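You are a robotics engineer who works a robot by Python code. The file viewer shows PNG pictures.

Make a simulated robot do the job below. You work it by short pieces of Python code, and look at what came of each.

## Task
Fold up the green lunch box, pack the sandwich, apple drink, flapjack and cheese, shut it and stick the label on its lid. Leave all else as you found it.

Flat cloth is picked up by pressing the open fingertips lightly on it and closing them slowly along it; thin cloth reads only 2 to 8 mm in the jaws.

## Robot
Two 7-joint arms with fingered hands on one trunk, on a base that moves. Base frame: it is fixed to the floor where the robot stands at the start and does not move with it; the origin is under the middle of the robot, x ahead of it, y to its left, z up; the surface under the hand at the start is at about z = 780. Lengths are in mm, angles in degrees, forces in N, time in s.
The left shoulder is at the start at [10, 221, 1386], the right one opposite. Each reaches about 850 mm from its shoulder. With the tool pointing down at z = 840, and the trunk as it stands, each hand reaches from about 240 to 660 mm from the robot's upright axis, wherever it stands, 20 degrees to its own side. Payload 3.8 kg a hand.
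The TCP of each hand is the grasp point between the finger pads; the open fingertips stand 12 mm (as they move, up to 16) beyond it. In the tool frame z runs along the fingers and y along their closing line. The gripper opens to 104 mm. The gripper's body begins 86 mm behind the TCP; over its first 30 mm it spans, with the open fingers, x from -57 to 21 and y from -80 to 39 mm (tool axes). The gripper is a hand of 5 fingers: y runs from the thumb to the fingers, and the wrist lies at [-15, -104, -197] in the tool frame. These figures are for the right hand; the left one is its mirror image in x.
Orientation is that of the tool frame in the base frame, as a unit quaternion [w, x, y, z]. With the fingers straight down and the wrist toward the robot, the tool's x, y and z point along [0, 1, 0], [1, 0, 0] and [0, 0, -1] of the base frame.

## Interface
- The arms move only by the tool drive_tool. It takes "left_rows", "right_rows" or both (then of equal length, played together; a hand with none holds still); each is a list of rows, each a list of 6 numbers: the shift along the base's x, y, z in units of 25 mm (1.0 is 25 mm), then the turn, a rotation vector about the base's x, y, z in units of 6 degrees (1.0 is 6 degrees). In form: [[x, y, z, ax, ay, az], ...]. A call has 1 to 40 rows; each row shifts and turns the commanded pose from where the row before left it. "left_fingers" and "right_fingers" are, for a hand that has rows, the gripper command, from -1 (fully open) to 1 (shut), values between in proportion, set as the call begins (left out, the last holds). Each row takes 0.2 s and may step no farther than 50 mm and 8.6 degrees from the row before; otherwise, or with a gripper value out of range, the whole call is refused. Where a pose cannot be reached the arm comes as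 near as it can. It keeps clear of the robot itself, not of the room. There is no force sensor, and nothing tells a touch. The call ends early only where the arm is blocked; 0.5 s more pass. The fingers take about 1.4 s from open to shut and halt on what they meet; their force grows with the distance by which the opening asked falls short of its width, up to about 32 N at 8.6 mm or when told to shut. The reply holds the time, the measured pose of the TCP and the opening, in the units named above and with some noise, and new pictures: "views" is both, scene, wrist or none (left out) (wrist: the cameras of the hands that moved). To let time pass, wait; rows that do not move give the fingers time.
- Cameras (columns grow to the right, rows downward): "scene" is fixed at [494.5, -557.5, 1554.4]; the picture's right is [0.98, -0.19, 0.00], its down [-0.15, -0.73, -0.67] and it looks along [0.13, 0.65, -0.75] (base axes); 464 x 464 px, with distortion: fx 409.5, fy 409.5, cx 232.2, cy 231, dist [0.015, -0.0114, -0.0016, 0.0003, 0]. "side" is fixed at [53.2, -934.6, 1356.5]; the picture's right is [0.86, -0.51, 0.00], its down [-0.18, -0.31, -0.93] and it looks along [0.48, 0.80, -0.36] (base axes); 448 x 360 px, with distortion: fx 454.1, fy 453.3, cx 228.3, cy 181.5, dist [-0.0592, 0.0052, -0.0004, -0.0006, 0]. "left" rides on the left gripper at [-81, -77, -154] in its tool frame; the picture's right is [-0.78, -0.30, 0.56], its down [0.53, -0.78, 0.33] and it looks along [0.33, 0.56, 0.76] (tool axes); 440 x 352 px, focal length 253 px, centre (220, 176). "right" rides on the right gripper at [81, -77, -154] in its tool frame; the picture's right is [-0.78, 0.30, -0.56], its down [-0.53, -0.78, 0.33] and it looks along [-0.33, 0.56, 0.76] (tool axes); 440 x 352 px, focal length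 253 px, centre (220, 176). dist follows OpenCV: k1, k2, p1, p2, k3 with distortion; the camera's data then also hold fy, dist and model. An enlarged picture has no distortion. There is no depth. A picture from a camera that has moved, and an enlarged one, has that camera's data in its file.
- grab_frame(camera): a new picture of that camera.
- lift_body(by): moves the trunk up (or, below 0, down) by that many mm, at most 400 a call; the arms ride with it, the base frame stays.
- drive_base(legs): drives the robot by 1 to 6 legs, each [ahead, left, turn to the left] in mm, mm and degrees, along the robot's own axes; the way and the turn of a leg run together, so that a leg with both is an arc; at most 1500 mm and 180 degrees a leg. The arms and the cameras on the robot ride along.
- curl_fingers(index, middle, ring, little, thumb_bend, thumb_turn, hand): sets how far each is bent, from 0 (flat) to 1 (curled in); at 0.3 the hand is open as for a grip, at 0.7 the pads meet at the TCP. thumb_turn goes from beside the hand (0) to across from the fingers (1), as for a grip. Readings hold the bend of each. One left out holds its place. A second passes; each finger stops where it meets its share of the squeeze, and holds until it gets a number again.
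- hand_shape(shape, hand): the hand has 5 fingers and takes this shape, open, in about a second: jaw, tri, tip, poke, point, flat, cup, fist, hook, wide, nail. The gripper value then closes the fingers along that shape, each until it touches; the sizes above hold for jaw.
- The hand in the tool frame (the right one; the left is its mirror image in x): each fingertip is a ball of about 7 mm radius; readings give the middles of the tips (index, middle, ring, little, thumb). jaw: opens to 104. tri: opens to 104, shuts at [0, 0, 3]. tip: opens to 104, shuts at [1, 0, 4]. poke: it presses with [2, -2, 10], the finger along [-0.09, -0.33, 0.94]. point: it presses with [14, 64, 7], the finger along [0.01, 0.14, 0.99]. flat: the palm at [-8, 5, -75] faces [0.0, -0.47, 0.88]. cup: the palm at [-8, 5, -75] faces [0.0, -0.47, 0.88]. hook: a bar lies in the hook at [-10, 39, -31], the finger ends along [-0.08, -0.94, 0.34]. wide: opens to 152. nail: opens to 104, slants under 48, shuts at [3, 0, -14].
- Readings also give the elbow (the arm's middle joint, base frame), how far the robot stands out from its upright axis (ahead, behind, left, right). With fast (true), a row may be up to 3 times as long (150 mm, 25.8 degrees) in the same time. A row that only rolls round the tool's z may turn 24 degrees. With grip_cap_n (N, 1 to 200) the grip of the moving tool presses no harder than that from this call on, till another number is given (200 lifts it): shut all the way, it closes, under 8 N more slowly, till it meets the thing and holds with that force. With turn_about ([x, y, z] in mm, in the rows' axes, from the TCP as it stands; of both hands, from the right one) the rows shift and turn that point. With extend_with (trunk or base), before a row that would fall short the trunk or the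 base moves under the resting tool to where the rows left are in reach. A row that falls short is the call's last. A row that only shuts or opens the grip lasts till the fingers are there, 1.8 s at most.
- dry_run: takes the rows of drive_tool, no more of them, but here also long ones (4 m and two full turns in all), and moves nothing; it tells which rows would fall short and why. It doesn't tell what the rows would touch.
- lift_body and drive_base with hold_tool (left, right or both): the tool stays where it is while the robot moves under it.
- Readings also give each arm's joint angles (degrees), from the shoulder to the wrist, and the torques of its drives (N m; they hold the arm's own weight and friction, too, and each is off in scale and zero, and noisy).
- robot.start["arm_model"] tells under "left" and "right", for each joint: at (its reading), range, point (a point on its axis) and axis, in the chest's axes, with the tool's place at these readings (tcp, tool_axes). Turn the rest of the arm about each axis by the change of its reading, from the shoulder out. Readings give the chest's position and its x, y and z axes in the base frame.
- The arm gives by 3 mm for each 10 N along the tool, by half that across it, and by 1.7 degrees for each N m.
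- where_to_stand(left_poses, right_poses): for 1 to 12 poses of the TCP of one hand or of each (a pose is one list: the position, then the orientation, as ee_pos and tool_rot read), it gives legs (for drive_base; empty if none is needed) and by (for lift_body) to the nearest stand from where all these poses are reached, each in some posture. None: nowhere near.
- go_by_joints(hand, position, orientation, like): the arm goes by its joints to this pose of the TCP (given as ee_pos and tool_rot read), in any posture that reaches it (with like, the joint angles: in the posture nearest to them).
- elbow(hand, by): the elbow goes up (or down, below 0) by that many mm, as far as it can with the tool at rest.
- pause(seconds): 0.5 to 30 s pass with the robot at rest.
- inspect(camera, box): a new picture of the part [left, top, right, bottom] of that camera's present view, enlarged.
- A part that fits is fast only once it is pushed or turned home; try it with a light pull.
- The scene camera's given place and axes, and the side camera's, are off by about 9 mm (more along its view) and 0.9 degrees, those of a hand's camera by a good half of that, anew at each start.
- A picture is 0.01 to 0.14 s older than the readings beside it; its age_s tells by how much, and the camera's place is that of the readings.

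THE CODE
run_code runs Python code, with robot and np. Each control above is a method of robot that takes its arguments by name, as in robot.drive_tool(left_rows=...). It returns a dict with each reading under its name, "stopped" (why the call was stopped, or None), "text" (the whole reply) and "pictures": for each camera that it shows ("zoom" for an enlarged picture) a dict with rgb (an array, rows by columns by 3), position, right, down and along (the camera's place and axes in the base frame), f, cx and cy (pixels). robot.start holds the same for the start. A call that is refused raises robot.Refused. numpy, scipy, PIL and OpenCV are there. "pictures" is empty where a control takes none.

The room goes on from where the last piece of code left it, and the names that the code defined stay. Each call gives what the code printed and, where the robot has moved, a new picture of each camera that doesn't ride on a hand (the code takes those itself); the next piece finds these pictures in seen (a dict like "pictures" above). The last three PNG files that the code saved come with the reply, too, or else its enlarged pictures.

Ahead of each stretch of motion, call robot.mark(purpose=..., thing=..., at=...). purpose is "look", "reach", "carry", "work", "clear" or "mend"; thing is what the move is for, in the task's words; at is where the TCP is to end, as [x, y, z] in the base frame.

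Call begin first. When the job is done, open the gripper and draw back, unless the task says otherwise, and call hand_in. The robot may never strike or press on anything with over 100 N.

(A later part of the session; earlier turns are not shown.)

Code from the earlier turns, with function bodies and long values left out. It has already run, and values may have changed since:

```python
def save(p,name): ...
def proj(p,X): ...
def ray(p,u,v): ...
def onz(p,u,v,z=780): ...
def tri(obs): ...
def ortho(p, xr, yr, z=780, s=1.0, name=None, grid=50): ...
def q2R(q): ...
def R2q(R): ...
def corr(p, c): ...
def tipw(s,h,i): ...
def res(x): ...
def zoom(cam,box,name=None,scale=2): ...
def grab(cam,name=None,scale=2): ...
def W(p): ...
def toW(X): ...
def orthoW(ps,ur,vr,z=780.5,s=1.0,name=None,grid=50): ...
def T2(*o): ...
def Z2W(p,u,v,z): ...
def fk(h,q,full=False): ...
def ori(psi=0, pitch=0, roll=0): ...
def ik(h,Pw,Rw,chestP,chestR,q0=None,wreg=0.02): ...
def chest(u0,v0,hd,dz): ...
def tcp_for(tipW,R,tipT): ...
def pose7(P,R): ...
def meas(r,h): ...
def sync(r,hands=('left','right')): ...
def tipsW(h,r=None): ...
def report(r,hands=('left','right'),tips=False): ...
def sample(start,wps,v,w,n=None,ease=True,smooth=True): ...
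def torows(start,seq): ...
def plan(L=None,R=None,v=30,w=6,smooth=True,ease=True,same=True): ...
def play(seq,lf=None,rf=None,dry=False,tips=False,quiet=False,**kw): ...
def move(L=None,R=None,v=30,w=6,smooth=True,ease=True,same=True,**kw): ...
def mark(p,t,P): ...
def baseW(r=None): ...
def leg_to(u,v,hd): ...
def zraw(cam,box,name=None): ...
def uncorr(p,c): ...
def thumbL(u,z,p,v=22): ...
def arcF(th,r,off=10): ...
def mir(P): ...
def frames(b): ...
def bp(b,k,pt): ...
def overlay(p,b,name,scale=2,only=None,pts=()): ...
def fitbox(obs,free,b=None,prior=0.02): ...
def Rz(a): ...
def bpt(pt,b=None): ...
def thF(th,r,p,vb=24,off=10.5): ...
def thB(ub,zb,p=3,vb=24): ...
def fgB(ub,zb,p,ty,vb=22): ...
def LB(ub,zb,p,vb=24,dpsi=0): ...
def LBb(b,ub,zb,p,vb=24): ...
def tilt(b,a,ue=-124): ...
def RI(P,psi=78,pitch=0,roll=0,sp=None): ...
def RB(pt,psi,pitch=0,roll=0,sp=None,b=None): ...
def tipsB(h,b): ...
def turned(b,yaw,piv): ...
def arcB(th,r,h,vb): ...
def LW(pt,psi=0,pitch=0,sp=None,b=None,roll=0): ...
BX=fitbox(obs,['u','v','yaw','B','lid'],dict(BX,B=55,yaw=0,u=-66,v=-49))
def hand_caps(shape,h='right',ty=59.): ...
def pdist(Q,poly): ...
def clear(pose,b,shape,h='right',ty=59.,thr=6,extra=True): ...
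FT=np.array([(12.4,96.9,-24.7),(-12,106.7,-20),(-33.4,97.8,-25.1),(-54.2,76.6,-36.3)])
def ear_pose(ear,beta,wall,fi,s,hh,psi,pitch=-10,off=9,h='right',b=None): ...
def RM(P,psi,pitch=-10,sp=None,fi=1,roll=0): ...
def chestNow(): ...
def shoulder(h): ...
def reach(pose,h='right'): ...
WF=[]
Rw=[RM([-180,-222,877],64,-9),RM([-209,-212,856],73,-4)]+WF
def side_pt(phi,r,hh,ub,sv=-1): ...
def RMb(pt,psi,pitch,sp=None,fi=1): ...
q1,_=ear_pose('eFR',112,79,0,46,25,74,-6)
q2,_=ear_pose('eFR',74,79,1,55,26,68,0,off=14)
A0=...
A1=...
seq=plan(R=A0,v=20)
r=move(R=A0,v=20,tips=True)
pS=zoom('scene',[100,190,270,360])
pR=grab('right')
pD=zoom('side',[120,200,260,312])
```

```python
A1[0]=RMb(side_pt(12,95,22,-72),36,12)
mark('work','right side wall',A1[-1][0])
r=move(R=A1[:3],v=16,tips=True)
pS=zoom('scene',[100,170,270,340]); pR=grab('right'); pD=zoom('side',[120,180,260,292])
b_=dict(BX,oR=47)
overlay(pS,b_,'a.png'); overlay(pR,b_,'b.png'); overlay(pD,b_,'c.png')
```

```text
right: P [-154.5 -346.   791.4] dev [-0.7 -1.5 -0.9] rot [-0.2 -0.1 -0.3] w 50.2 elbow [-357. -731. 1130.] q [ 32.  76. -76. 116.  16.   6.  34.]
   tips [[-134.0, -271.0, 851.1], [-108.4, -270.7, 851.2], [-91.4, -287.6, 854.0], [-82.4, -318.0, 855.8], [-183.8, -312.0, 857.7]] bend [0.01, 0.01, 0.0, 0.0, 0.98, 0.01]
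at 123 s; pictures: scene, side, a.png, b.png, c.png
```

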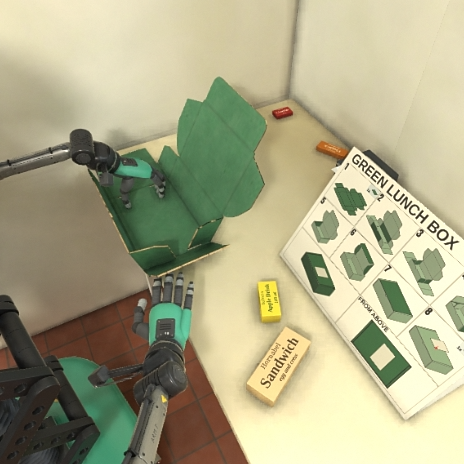

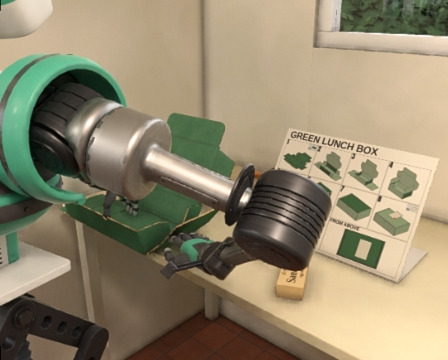

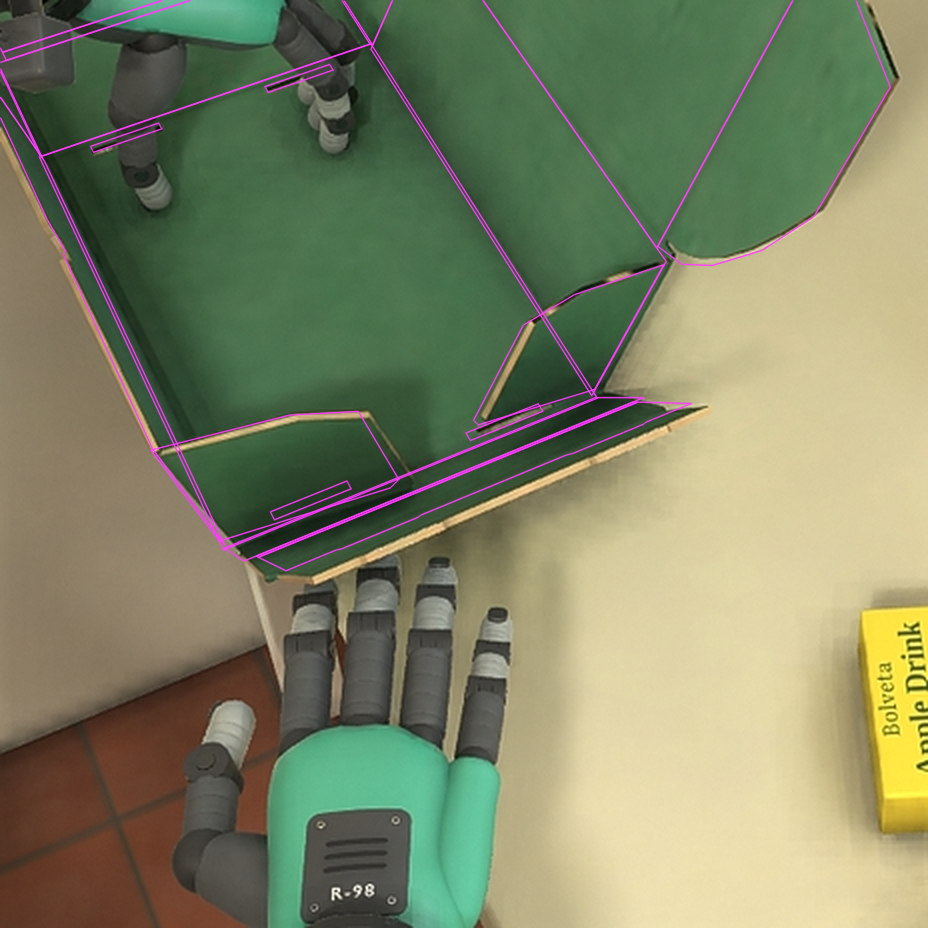

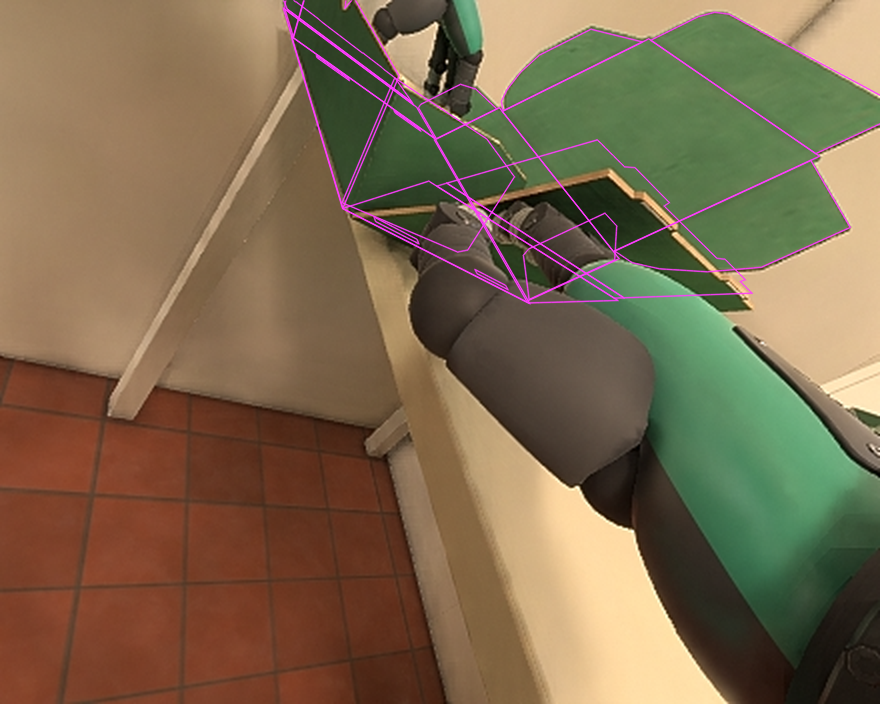

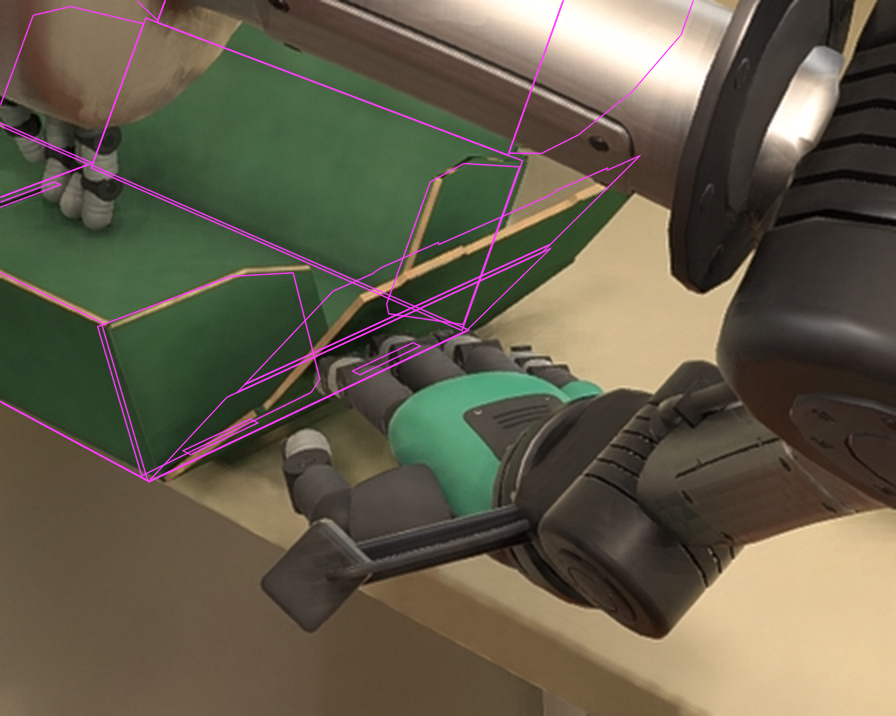

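```python
obs=[(pS,'F',(-165,-131),160,455),(pS,'lid',(167,-123),668,243),(pS,'dR',(304,-191),897,77),(pS,'floor',(-88.3,-131.3),236,548),(pS,'floor',(88.3,-131.3),603,391),(pR,'floor',(-88.3,-131.3),347,211),(pS,'iR',(-81,-294),314,580),(pS,'iR',(81,-294),707,407),(pR,'iR',(-81,-294),610,172),(pR,'iR',(81,-294),751,306),(pR,'dL',(304,191),591,27),(pR,'lid',(167,123),503,108),(pS,'eBR',(147,-212),531,322),(pS,'eFR',(-147,-212),368,413)]
BX=fitbox(obs,['u','v','yaw','F','B','oR','iR','eBR','eFR'],dict(BX,oR=42))
A1=[RMb(side_pt(a,r_,h_,ub),ps_,pt) for a,r_,h_,ub,ps_,pt in [(66,124,8,-12,82,30),(88,134,7,4,90,34)]]
seq=plan(R=A1,v=16); play(seq,dry=True)
r=play(seq,tips=True)
pS=zoom('scene',[100,150,270,320]); pR=grab('right'); pL=grab('left')
b_=dict(BX,oR=86,eBR=88,eFR=88)
overlay(pS,b_,'a.png'); overlay(pR,b_,'b.png'); overlay(pL,b_,'c.png')
```

```text
{'u': -63.2, 'v': -50.1, 'yaw': 0.9, 'F': 76.0, 'B': 60.5, 'oR': 38.2, 'iR': 15.1, 'eBR': 74.0, 'eFR': 73.6} res [ 0.5 -0.3 -0.6  0.   0.3  0.7 -1.2 -0.1  1.4 -0.6  1.1  0.8 -0.7  0.5  1.4  0.6 -1.4 -1.2  0.6 -0.3 -1.7 -0.8 -0.6  1.9  0.4 -0.4 -0.6  0.1]
10 rows; every row is in reach
right: P [ -66.3 -274.7  838. ] dev [ 1.4 -1.5 -0.4] rot [-0.2 -0.1 -0.1] w 50.0 elbow [-255. -654. 1126.] q [  68.   56. -100.   86.   -7.   40.   63.]
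   tips [[-79.3, -209.5, 912.3], [-57.5, -197.1, 912.2], [-33.9, -206.9, 913.3], [-12.8, -230.4, 910.8], [-107.0, -268.3, 906.6]] bend [0.0, 0.01, 0.0, 0.0, 0.98, 0.01]
at 126 s; pictures: scene, side, a.png, b.png, c.png
```

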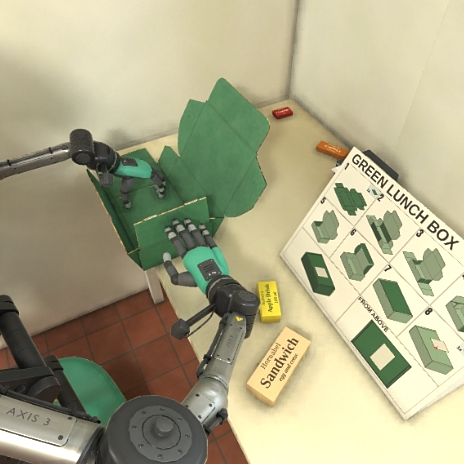

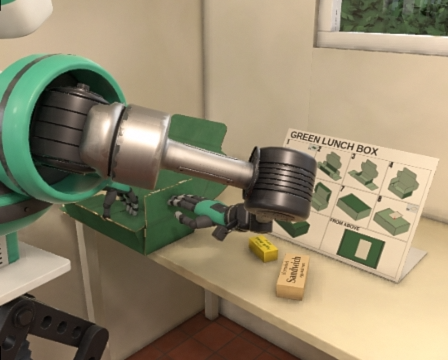

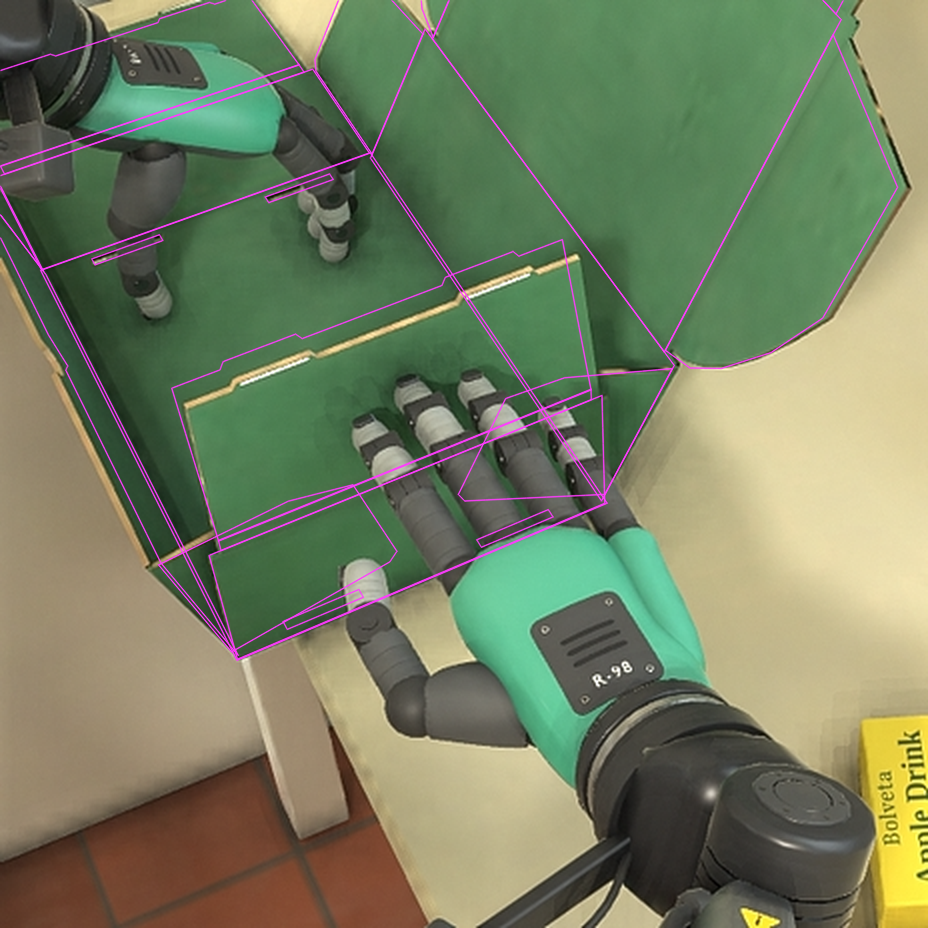

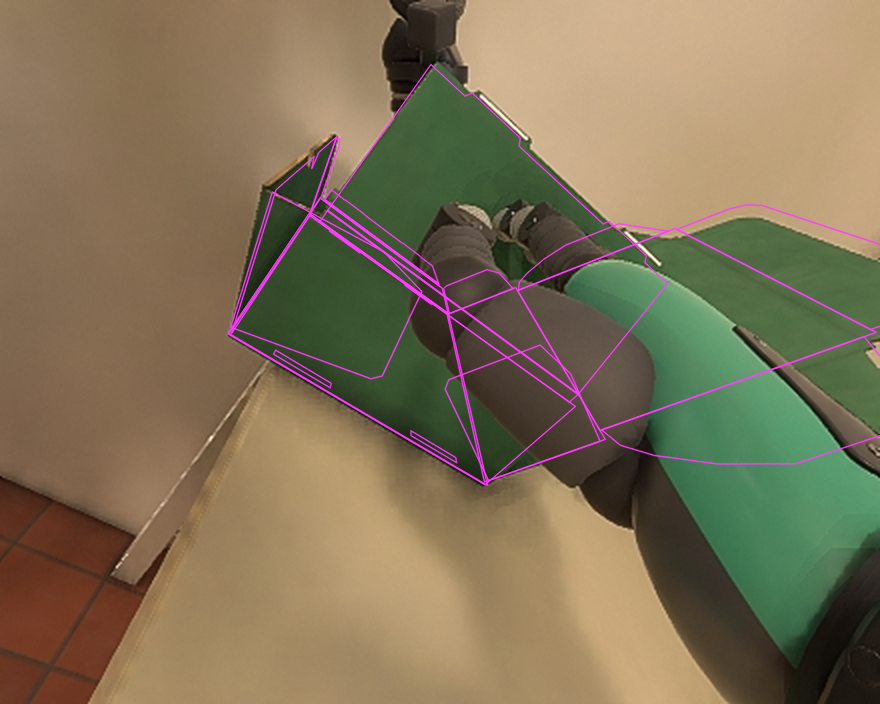

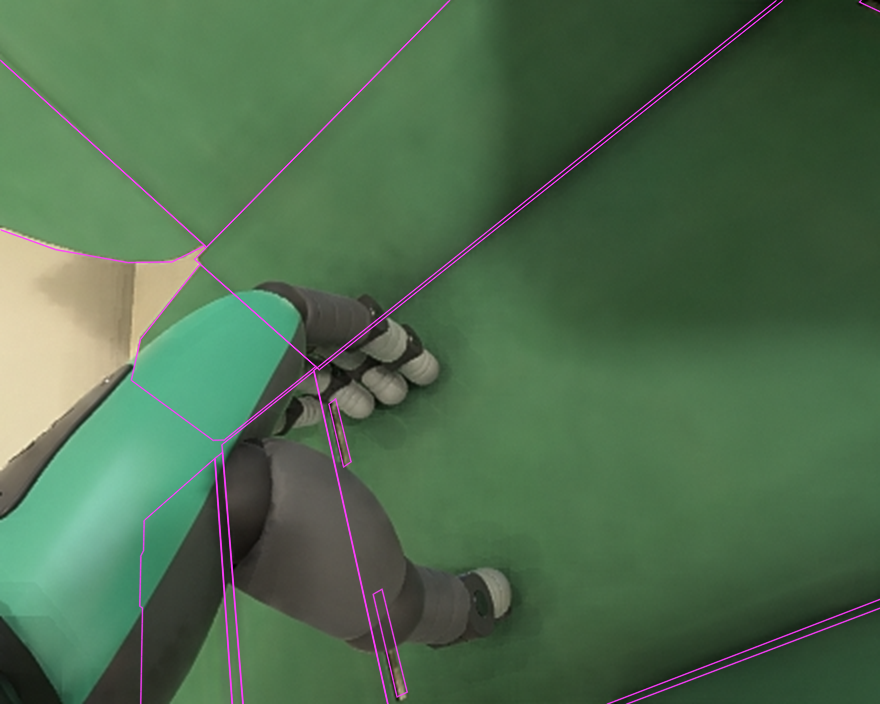

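```python
def JT(pt,pitch,ty,h='right',psi=None,sp=None,b=None,fing=True):
    b=b or BX; psi=(90 if h=='right' else -90) if psi is None else psi
    R=ori(psi+b['yaw'],pitch); t=(tcp_for(bpt(pt,b),R,[0,ty,4] if fing else [0,-ty,2.5]),R); return t+(sp,) if sp else t
def inner_pt(g,rho,off=9,ub=-8,sv=-1):
    a=np.radians(g); v=134-7*np.sin(a/2)-rho*np.sin(a)+off*np.cos(a); z=75.5+7*np.cos(a/2)+rho*np.cos(a)+off*np.sin(a); return (ub,sv*v,z)
BX.update(oR=88,iR=2,sR=2,eBR=88,eFR=88,F=73,B=57)
B1_=[JT((-8,-170,118),34,40),JT(inner_pt(5,52,7),34,40),JT(inner_pt(45,52,7),34,40),JT(inner_pt(70,52,7),33,40),JT(inner_pt(92,52,7),27,40)]
B2_=[JT(inner_pt(112,52,7),19,37),JT(inner_pt(135,52,7),8,31),JT(inner_pt(160,52,7),0,22)]
for p,g,ty in zip(B1_+B2_,(-15,5,45,70,92,112,135,160),(40,)*5+(37,31,22)): print(g,np.round(p[0]),reach(p),clear(p,dict(BX,oR=90+min(g,0),sR=max(g,0)/2,iR=max(g,0)/2,B=80,F=84),'jaw',ty=ty))
play(plan(R=B1_+B2_,v=14),dry=True);
```

```text
-15 [ -68. -256.  881.] 466 i/iR:-8.0 m/iR:-8.0 r/iR:-7.0 l/iR:-2.8
5 [ -69. -222.  898.] 457 i/iR:-1.7 m/iR:-1.7 r/iR:0.8
45 [ -69. -185.  887.] 462 i/iR:-1.9 m/iR:-1.9 r/iR:2.1
70 [ -69. -169.  870.] 470 i/iR:-2.0 m/iR:-2.0 r/iR:1.9
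92 [ -69. -164.  853.] 468 i/iR:-2.1 m/iR:-2.1 r/iR:1.4 t/eFR:5.4 t/oR:4.7
112 [ -69. -164.  841.] 464 i/iR:-2.1 m/iR:-2.1 r/iR:0.9 t/eFR:4.3 t/oR:3.8
135 [ -69. -167.  829.] 464 i/iR:-2.1 m/iR:-2.1 r/iR:0.4 t/eFR:3.8 t/oR:3.4
160 [ -69. -175.  817.] 468 i/iR:-2.0 m/iR:-2.0 r/iR:-0.6 l/iR:4.8 t/eFR:3.0 t/oR:2.7
18 rows; every row is in reach
at 126 s; pictures: scene, side
```

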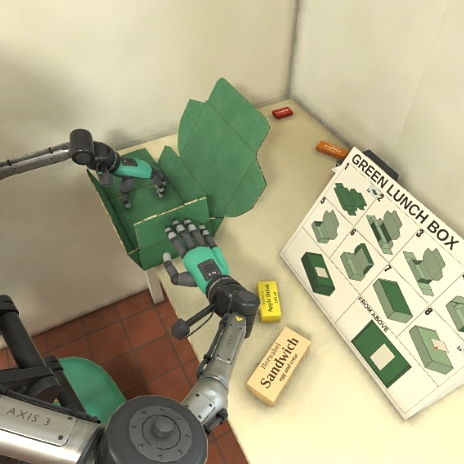

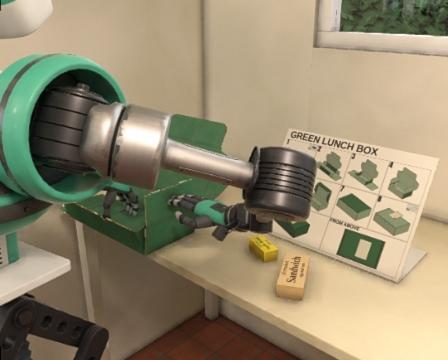

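```python
mark('work','right inner wall',B2_[-1][0])
r=robot.hand_shape(shape='jaw',hand='right'); report(r,['right'],tips=True)
r=move(R=B1_[:4],v=15,rf=-0.27,tips=True); print(r['right_fingertips'],r['right_joint torques'])
pS=zoom('scene',[100,150,270,320]); pR=grab('right'); pD=zoom('side',[110,160,250,272])
b_=dict(BX,oR=92,sR=35,iR=35,B=68,F=78)
overlay(pS,b_,'a.png'); overlay(pR,b_,'b.png'); overlay(pD,b_,'c.png')
```

```text
right: P [ -66.5 -274.7  837.8] dev [ 1.2 -1.6 -0.6] rot [-0.2 -0.1 -0.2] w 97.6 elbow [-255. -654. 1126.] q [  68.   56. -100.   86.   -7.   40.   63.]
   tips [[-73.6, -224.3, 869.0], [-56.2, -220.8, 869.3], [-39.1, -222.7, 873.5], [-22.3, -235.8, 890.5], [-74.5, -316.4, 805.4]] bend [0.3, 0.28, 0.28, 0.25, 0.32, 0.91]
right: P [ -68.9 -170.   870.7] dev [ 0.5 -0.6  1. ] rot [ 0.4 -0.1 -0.2] w 68.4 elbow [-220. -606. 1123.] q [  73.   45. -100.   88.  -11.   28.   73.]
   tips [[-75.9, -134.8, 889.6], [-58.5, -133.7, 890.4], [-41.3, -136.3, 892.2], [-26.8, -142.1, 903.5], [-68.6, -202.3, 844.9]] bend [0.45, 0.44, 0.45, 0.45, 0.44, 0.99]
[[6.6, 39.9, 3.7], [-10.8, 41.1, 3.5], [-28.0, 39.7, 0.5], [-42.4, 40.9, -12.2], [0.2, -41.1, 3.8]] [11.27, -0.25, 5.57, 1.62, 0.3, 0.16, -0.1]
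at 130 s; pictures: scene, side, a.png, b.png, c.png
```

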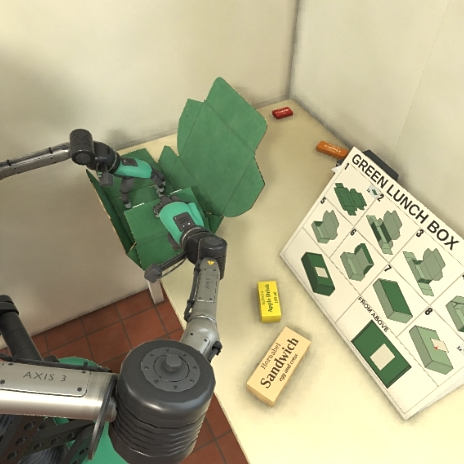

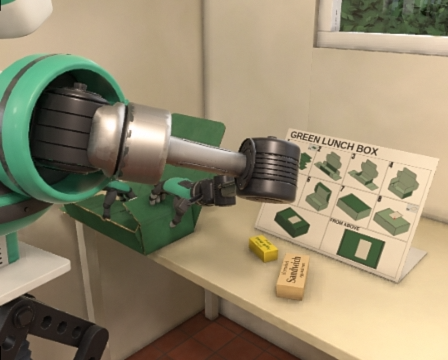

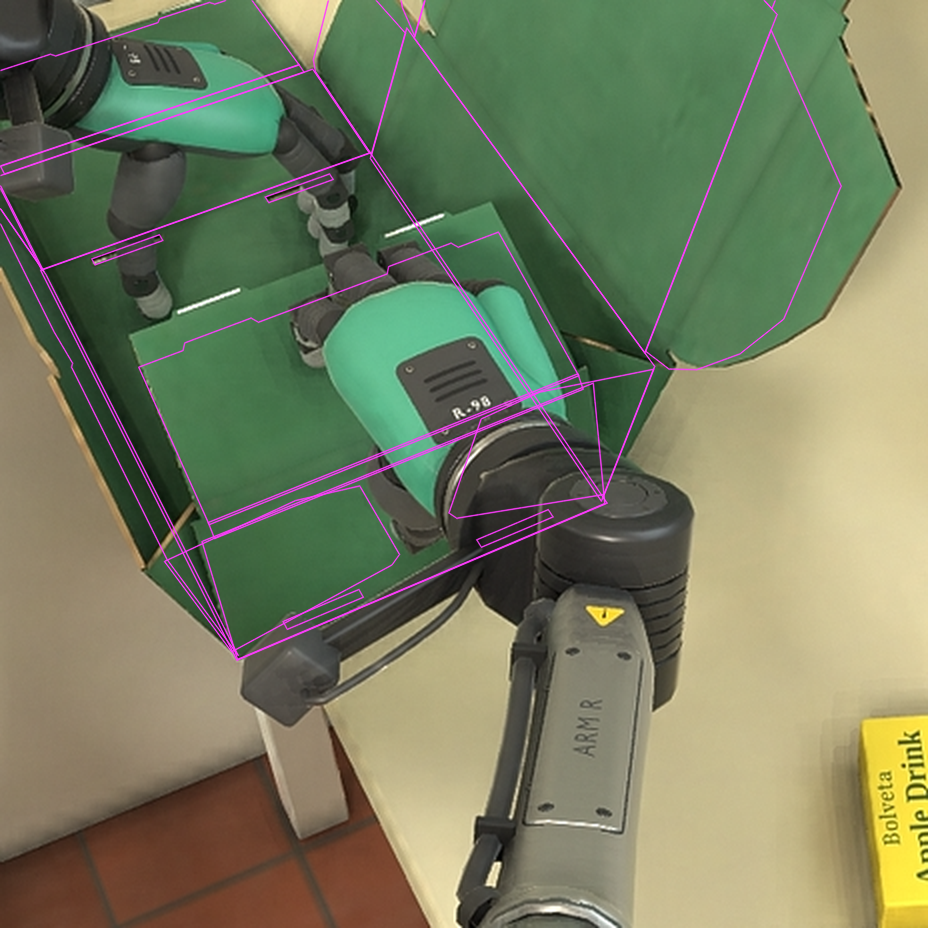

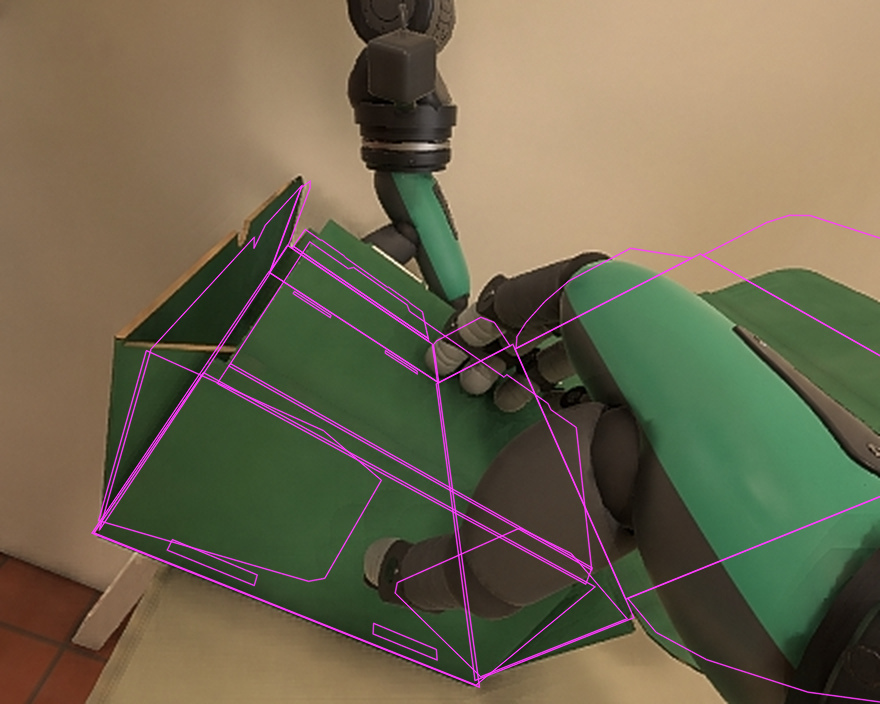

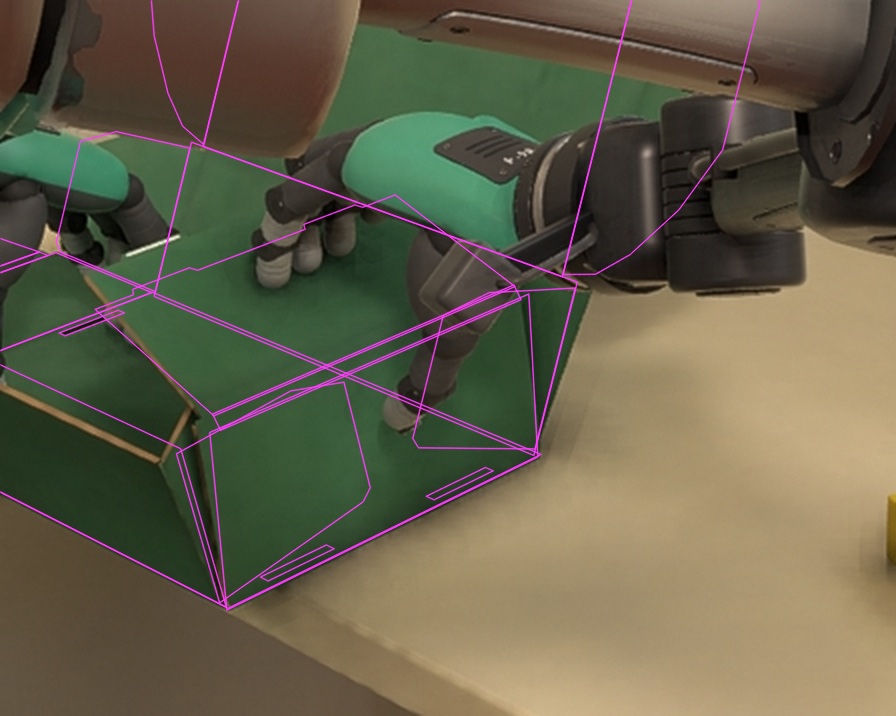

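```python
obs=[(pS,'F',(-165,-131),143,569),(pS,'lid',(167,-123),668,352),(pS,'dR',(304,-191),900,187),(pS,'iR',(-81,-294,-3),131,336),(pS,'iR',(81,-294,-3),491,203),(pD,'iR',(-81,-294,-3),86,272),(pR,'iR',(-81,-294,-3),331,221),(pR,'F',(-165,-131),121,338),(pD,'F',(-165,-131),161,460),
(pS,'oR',(-87,-211,-3),194,524),(pD,'oR',(-87,-211,-3),193,422),(pR,'floor',(-88.3,-134,-1.5),99,531),(pR,'floor',(88.3,-134,-1.5),478,683),(pD,'floor',(-88.3,-134,-1.5),228,607),(pS,'eFR',(-161.3,-150),173,530),(pD,'eFR',(-160.5,-160),190,410)]
BT=fitbox(obs,['u','v','yaw','F','B','oR','sR','iR','eFR'],dict(b_,oR=102,sR=28,iR=28,eFR=120,B=62,F=70))
overlay(pS,BT,'a.png'); overlay(pD,BT,'b.png'); print(tipsB('right',BT)); zoom('scene',[160,190,250,280],'c.png');
```

```text
{'u': -61.2, 'v': -47.7, 'yaw': 0.6, 'F': 70.7, 'B': 60.2, 'oR': 100.6, 'sR': 4.9, 'iR': 49.2, 'eFR': 113.4} res [ 1.1 -1.1  0.1 -1.6  0.1 -0.8  0.  -0.6  1.2 -0.4 -0.3  1.7  0.1 -1.3  0.7 -0.8 -0.8 -0.1  0.7 -0.7  0.3  1.1 -1.  -0.5  1.   1.4 -1.4  0.7  0.9  1.3 -0.7
  3.5]
[[ -15.6  -86.9  106.6]
 [   1.8  -86.   107.4]
 [  19.   -88.8  109.2]
 [  33.4  -94.8  120.5]
 [  -9.1 -154.5   61.9]]
at 130 s; pictures: a.png, b.png, c.png
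```

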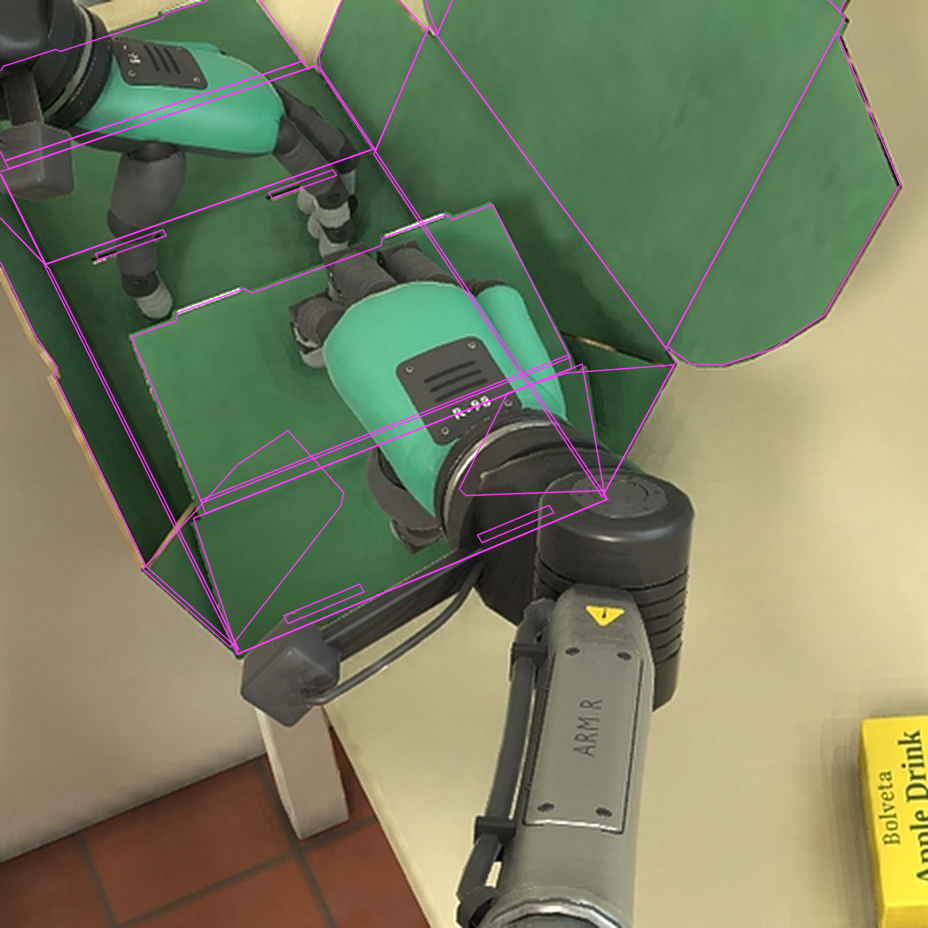

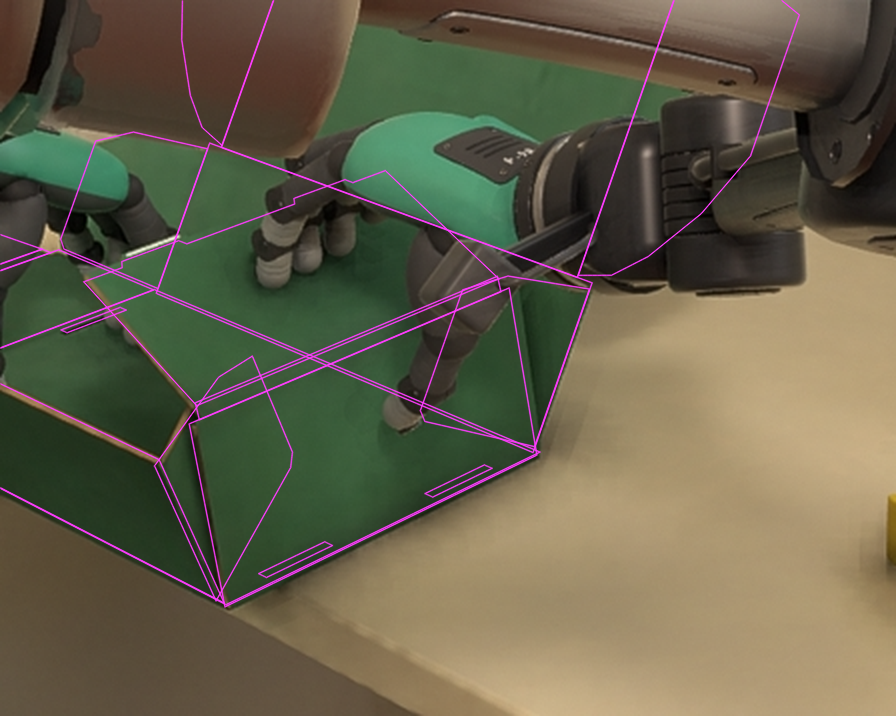

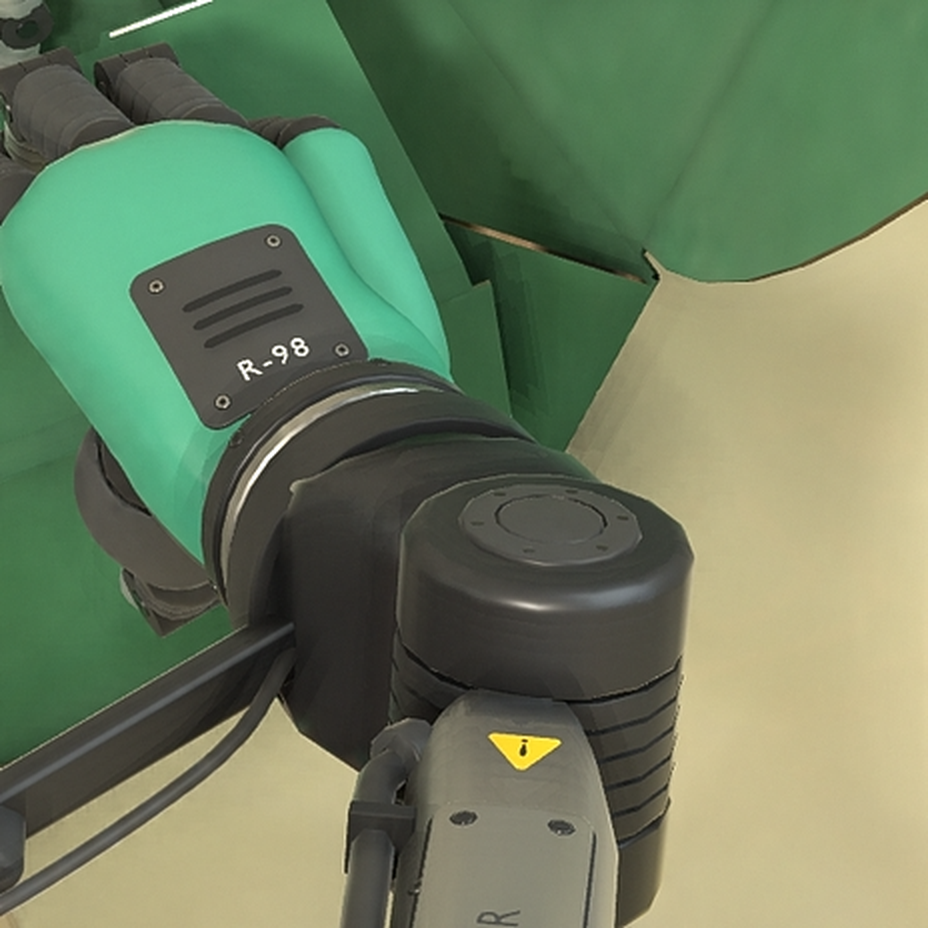

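```python
BX.update(u=-62,v=-48.5,yaw=0.6)
Rw=[JT((-8,-89,97),29,41),JT((-8,-93,85),25,41)]
r=move(R=Rw,v=6,tips=True); print(r['right_joint torques'])
pS=zoom('scene',[100,150,270,320]); pR=grab('right'); pD=zoom('side',[110,160,250,272])
b_=dict(BX,oR=92,sR=30,iR=60,B=78,F=82,eFR=105,eBR=105)
overlay(pS,b_,'a.png'); overlay(pR,b_,'b.png'); overlay(pD,b_,'c.png')
```

```text
right: P [ -67.2 -177.9  862.4] dev [1.4 2.5 8.6] rot [ 1.2 -0.6  0. ] w 70.9 elbow [-206. -601. 1149.] q [  81.   44. -109.   90.  -15.   25.   81.]
   tips [[-73.9, -139.6, 877.0], [-56.0, -136.7, 878.3], [-39.8, -141.8, 879.8], [-25.5, -146.1, 891.9], [-66.8, -213.1, 840.8]] bend [0.44, 0.41, 0.45, 0.45, 0.43, 0.99]
[6.82, 1.7, -0.18, -1.03, -0.94, -0.49, -0.18]
at 131 s; pictures: scene, side, a.png, b.png, c.png
```

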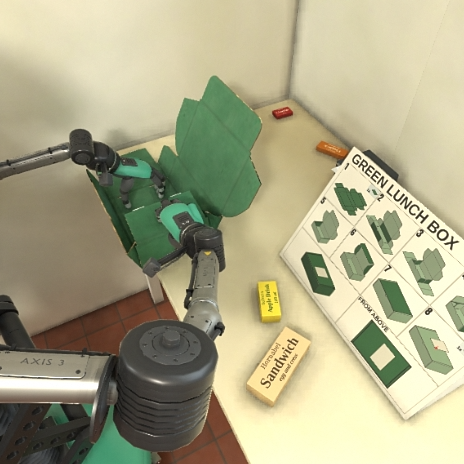

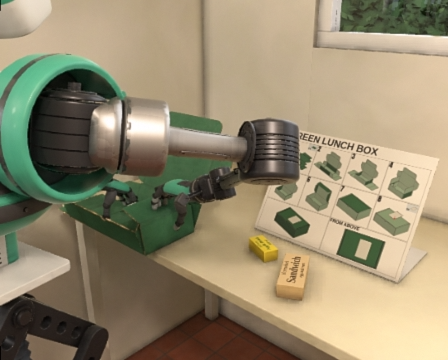

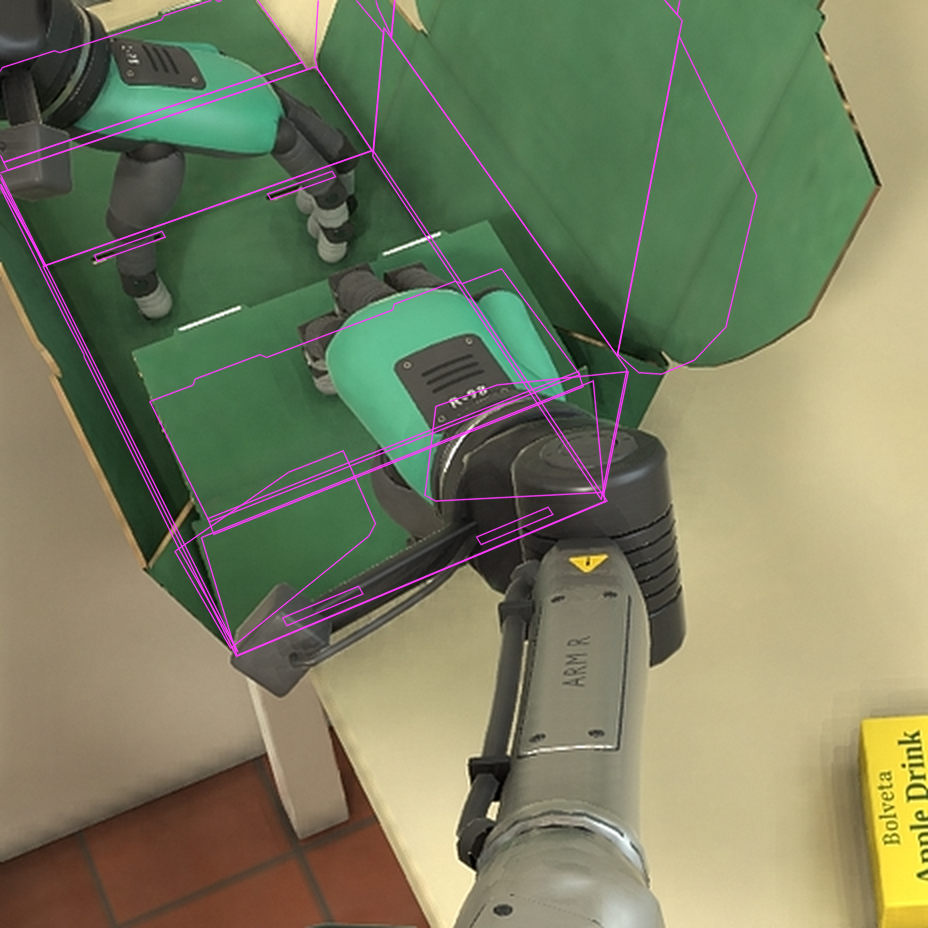

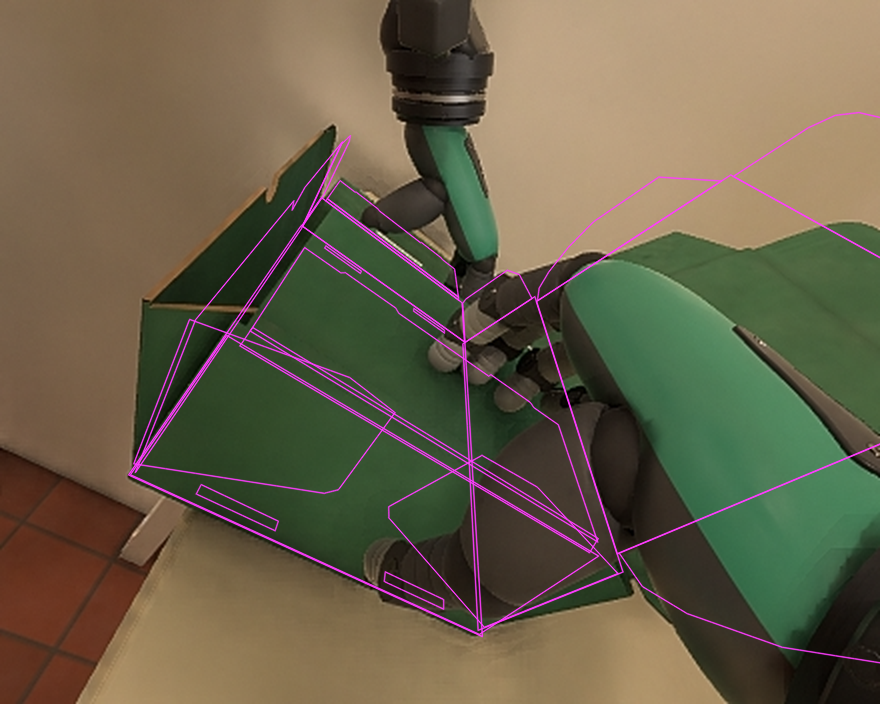

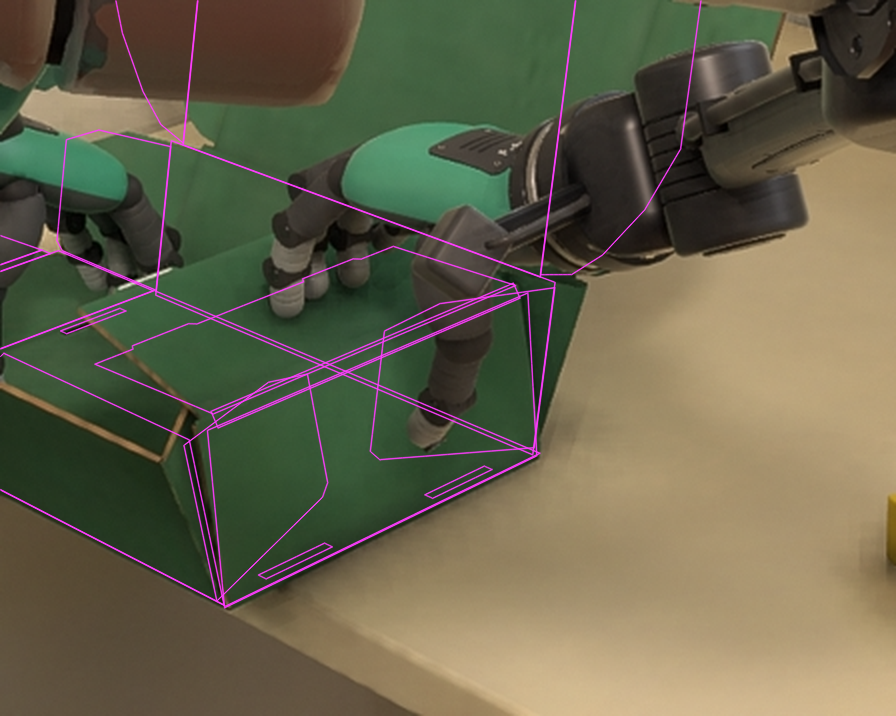

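```python
p1=zoom('scene',[100,150,270,320],'a.png')
p2=zoom('side',[110,160,250,272],'b.png')
p3=grab('left','c.png')
print(BX)
print(tipsB('right',BX)); print(tipsB('left',BX))
import inspect as _i
```

```text
{'u': -62, 'v': -48.5, 'z': 783, 'yaw': 0.6, 'pitch': 0, 'roll': 0, 'F': 73, 'B': 57, 'eFL': 0, 'eFR': 88, 'eBL': 0, 'eBR': 88, 'lid': 0, 'dL': 0, 'dR': 0, 'T': 0, 'oL': 0, 'oR': 88, 'sL': 0, 'sR': 2, 'iL': -2.5, 'iR': 2}
[[ -12.8  -91.    94. ]
 [   5.1  -88.3   95.3]
 [  21.2  -93.5   96.8]
 [  35.5  -98.   108.9]
 [  -6.5 -164.5   57.8]]
[[ 40.1  68.8   7.4]
 [ 40.8  86.    8.2]
 [ 41.5 101.8  11.8]
 [ 43.6 116.9  25.9]
 [-48.8  74.4   8.4]]
at 131 s; pictures: a.png, b.png, c.png
```

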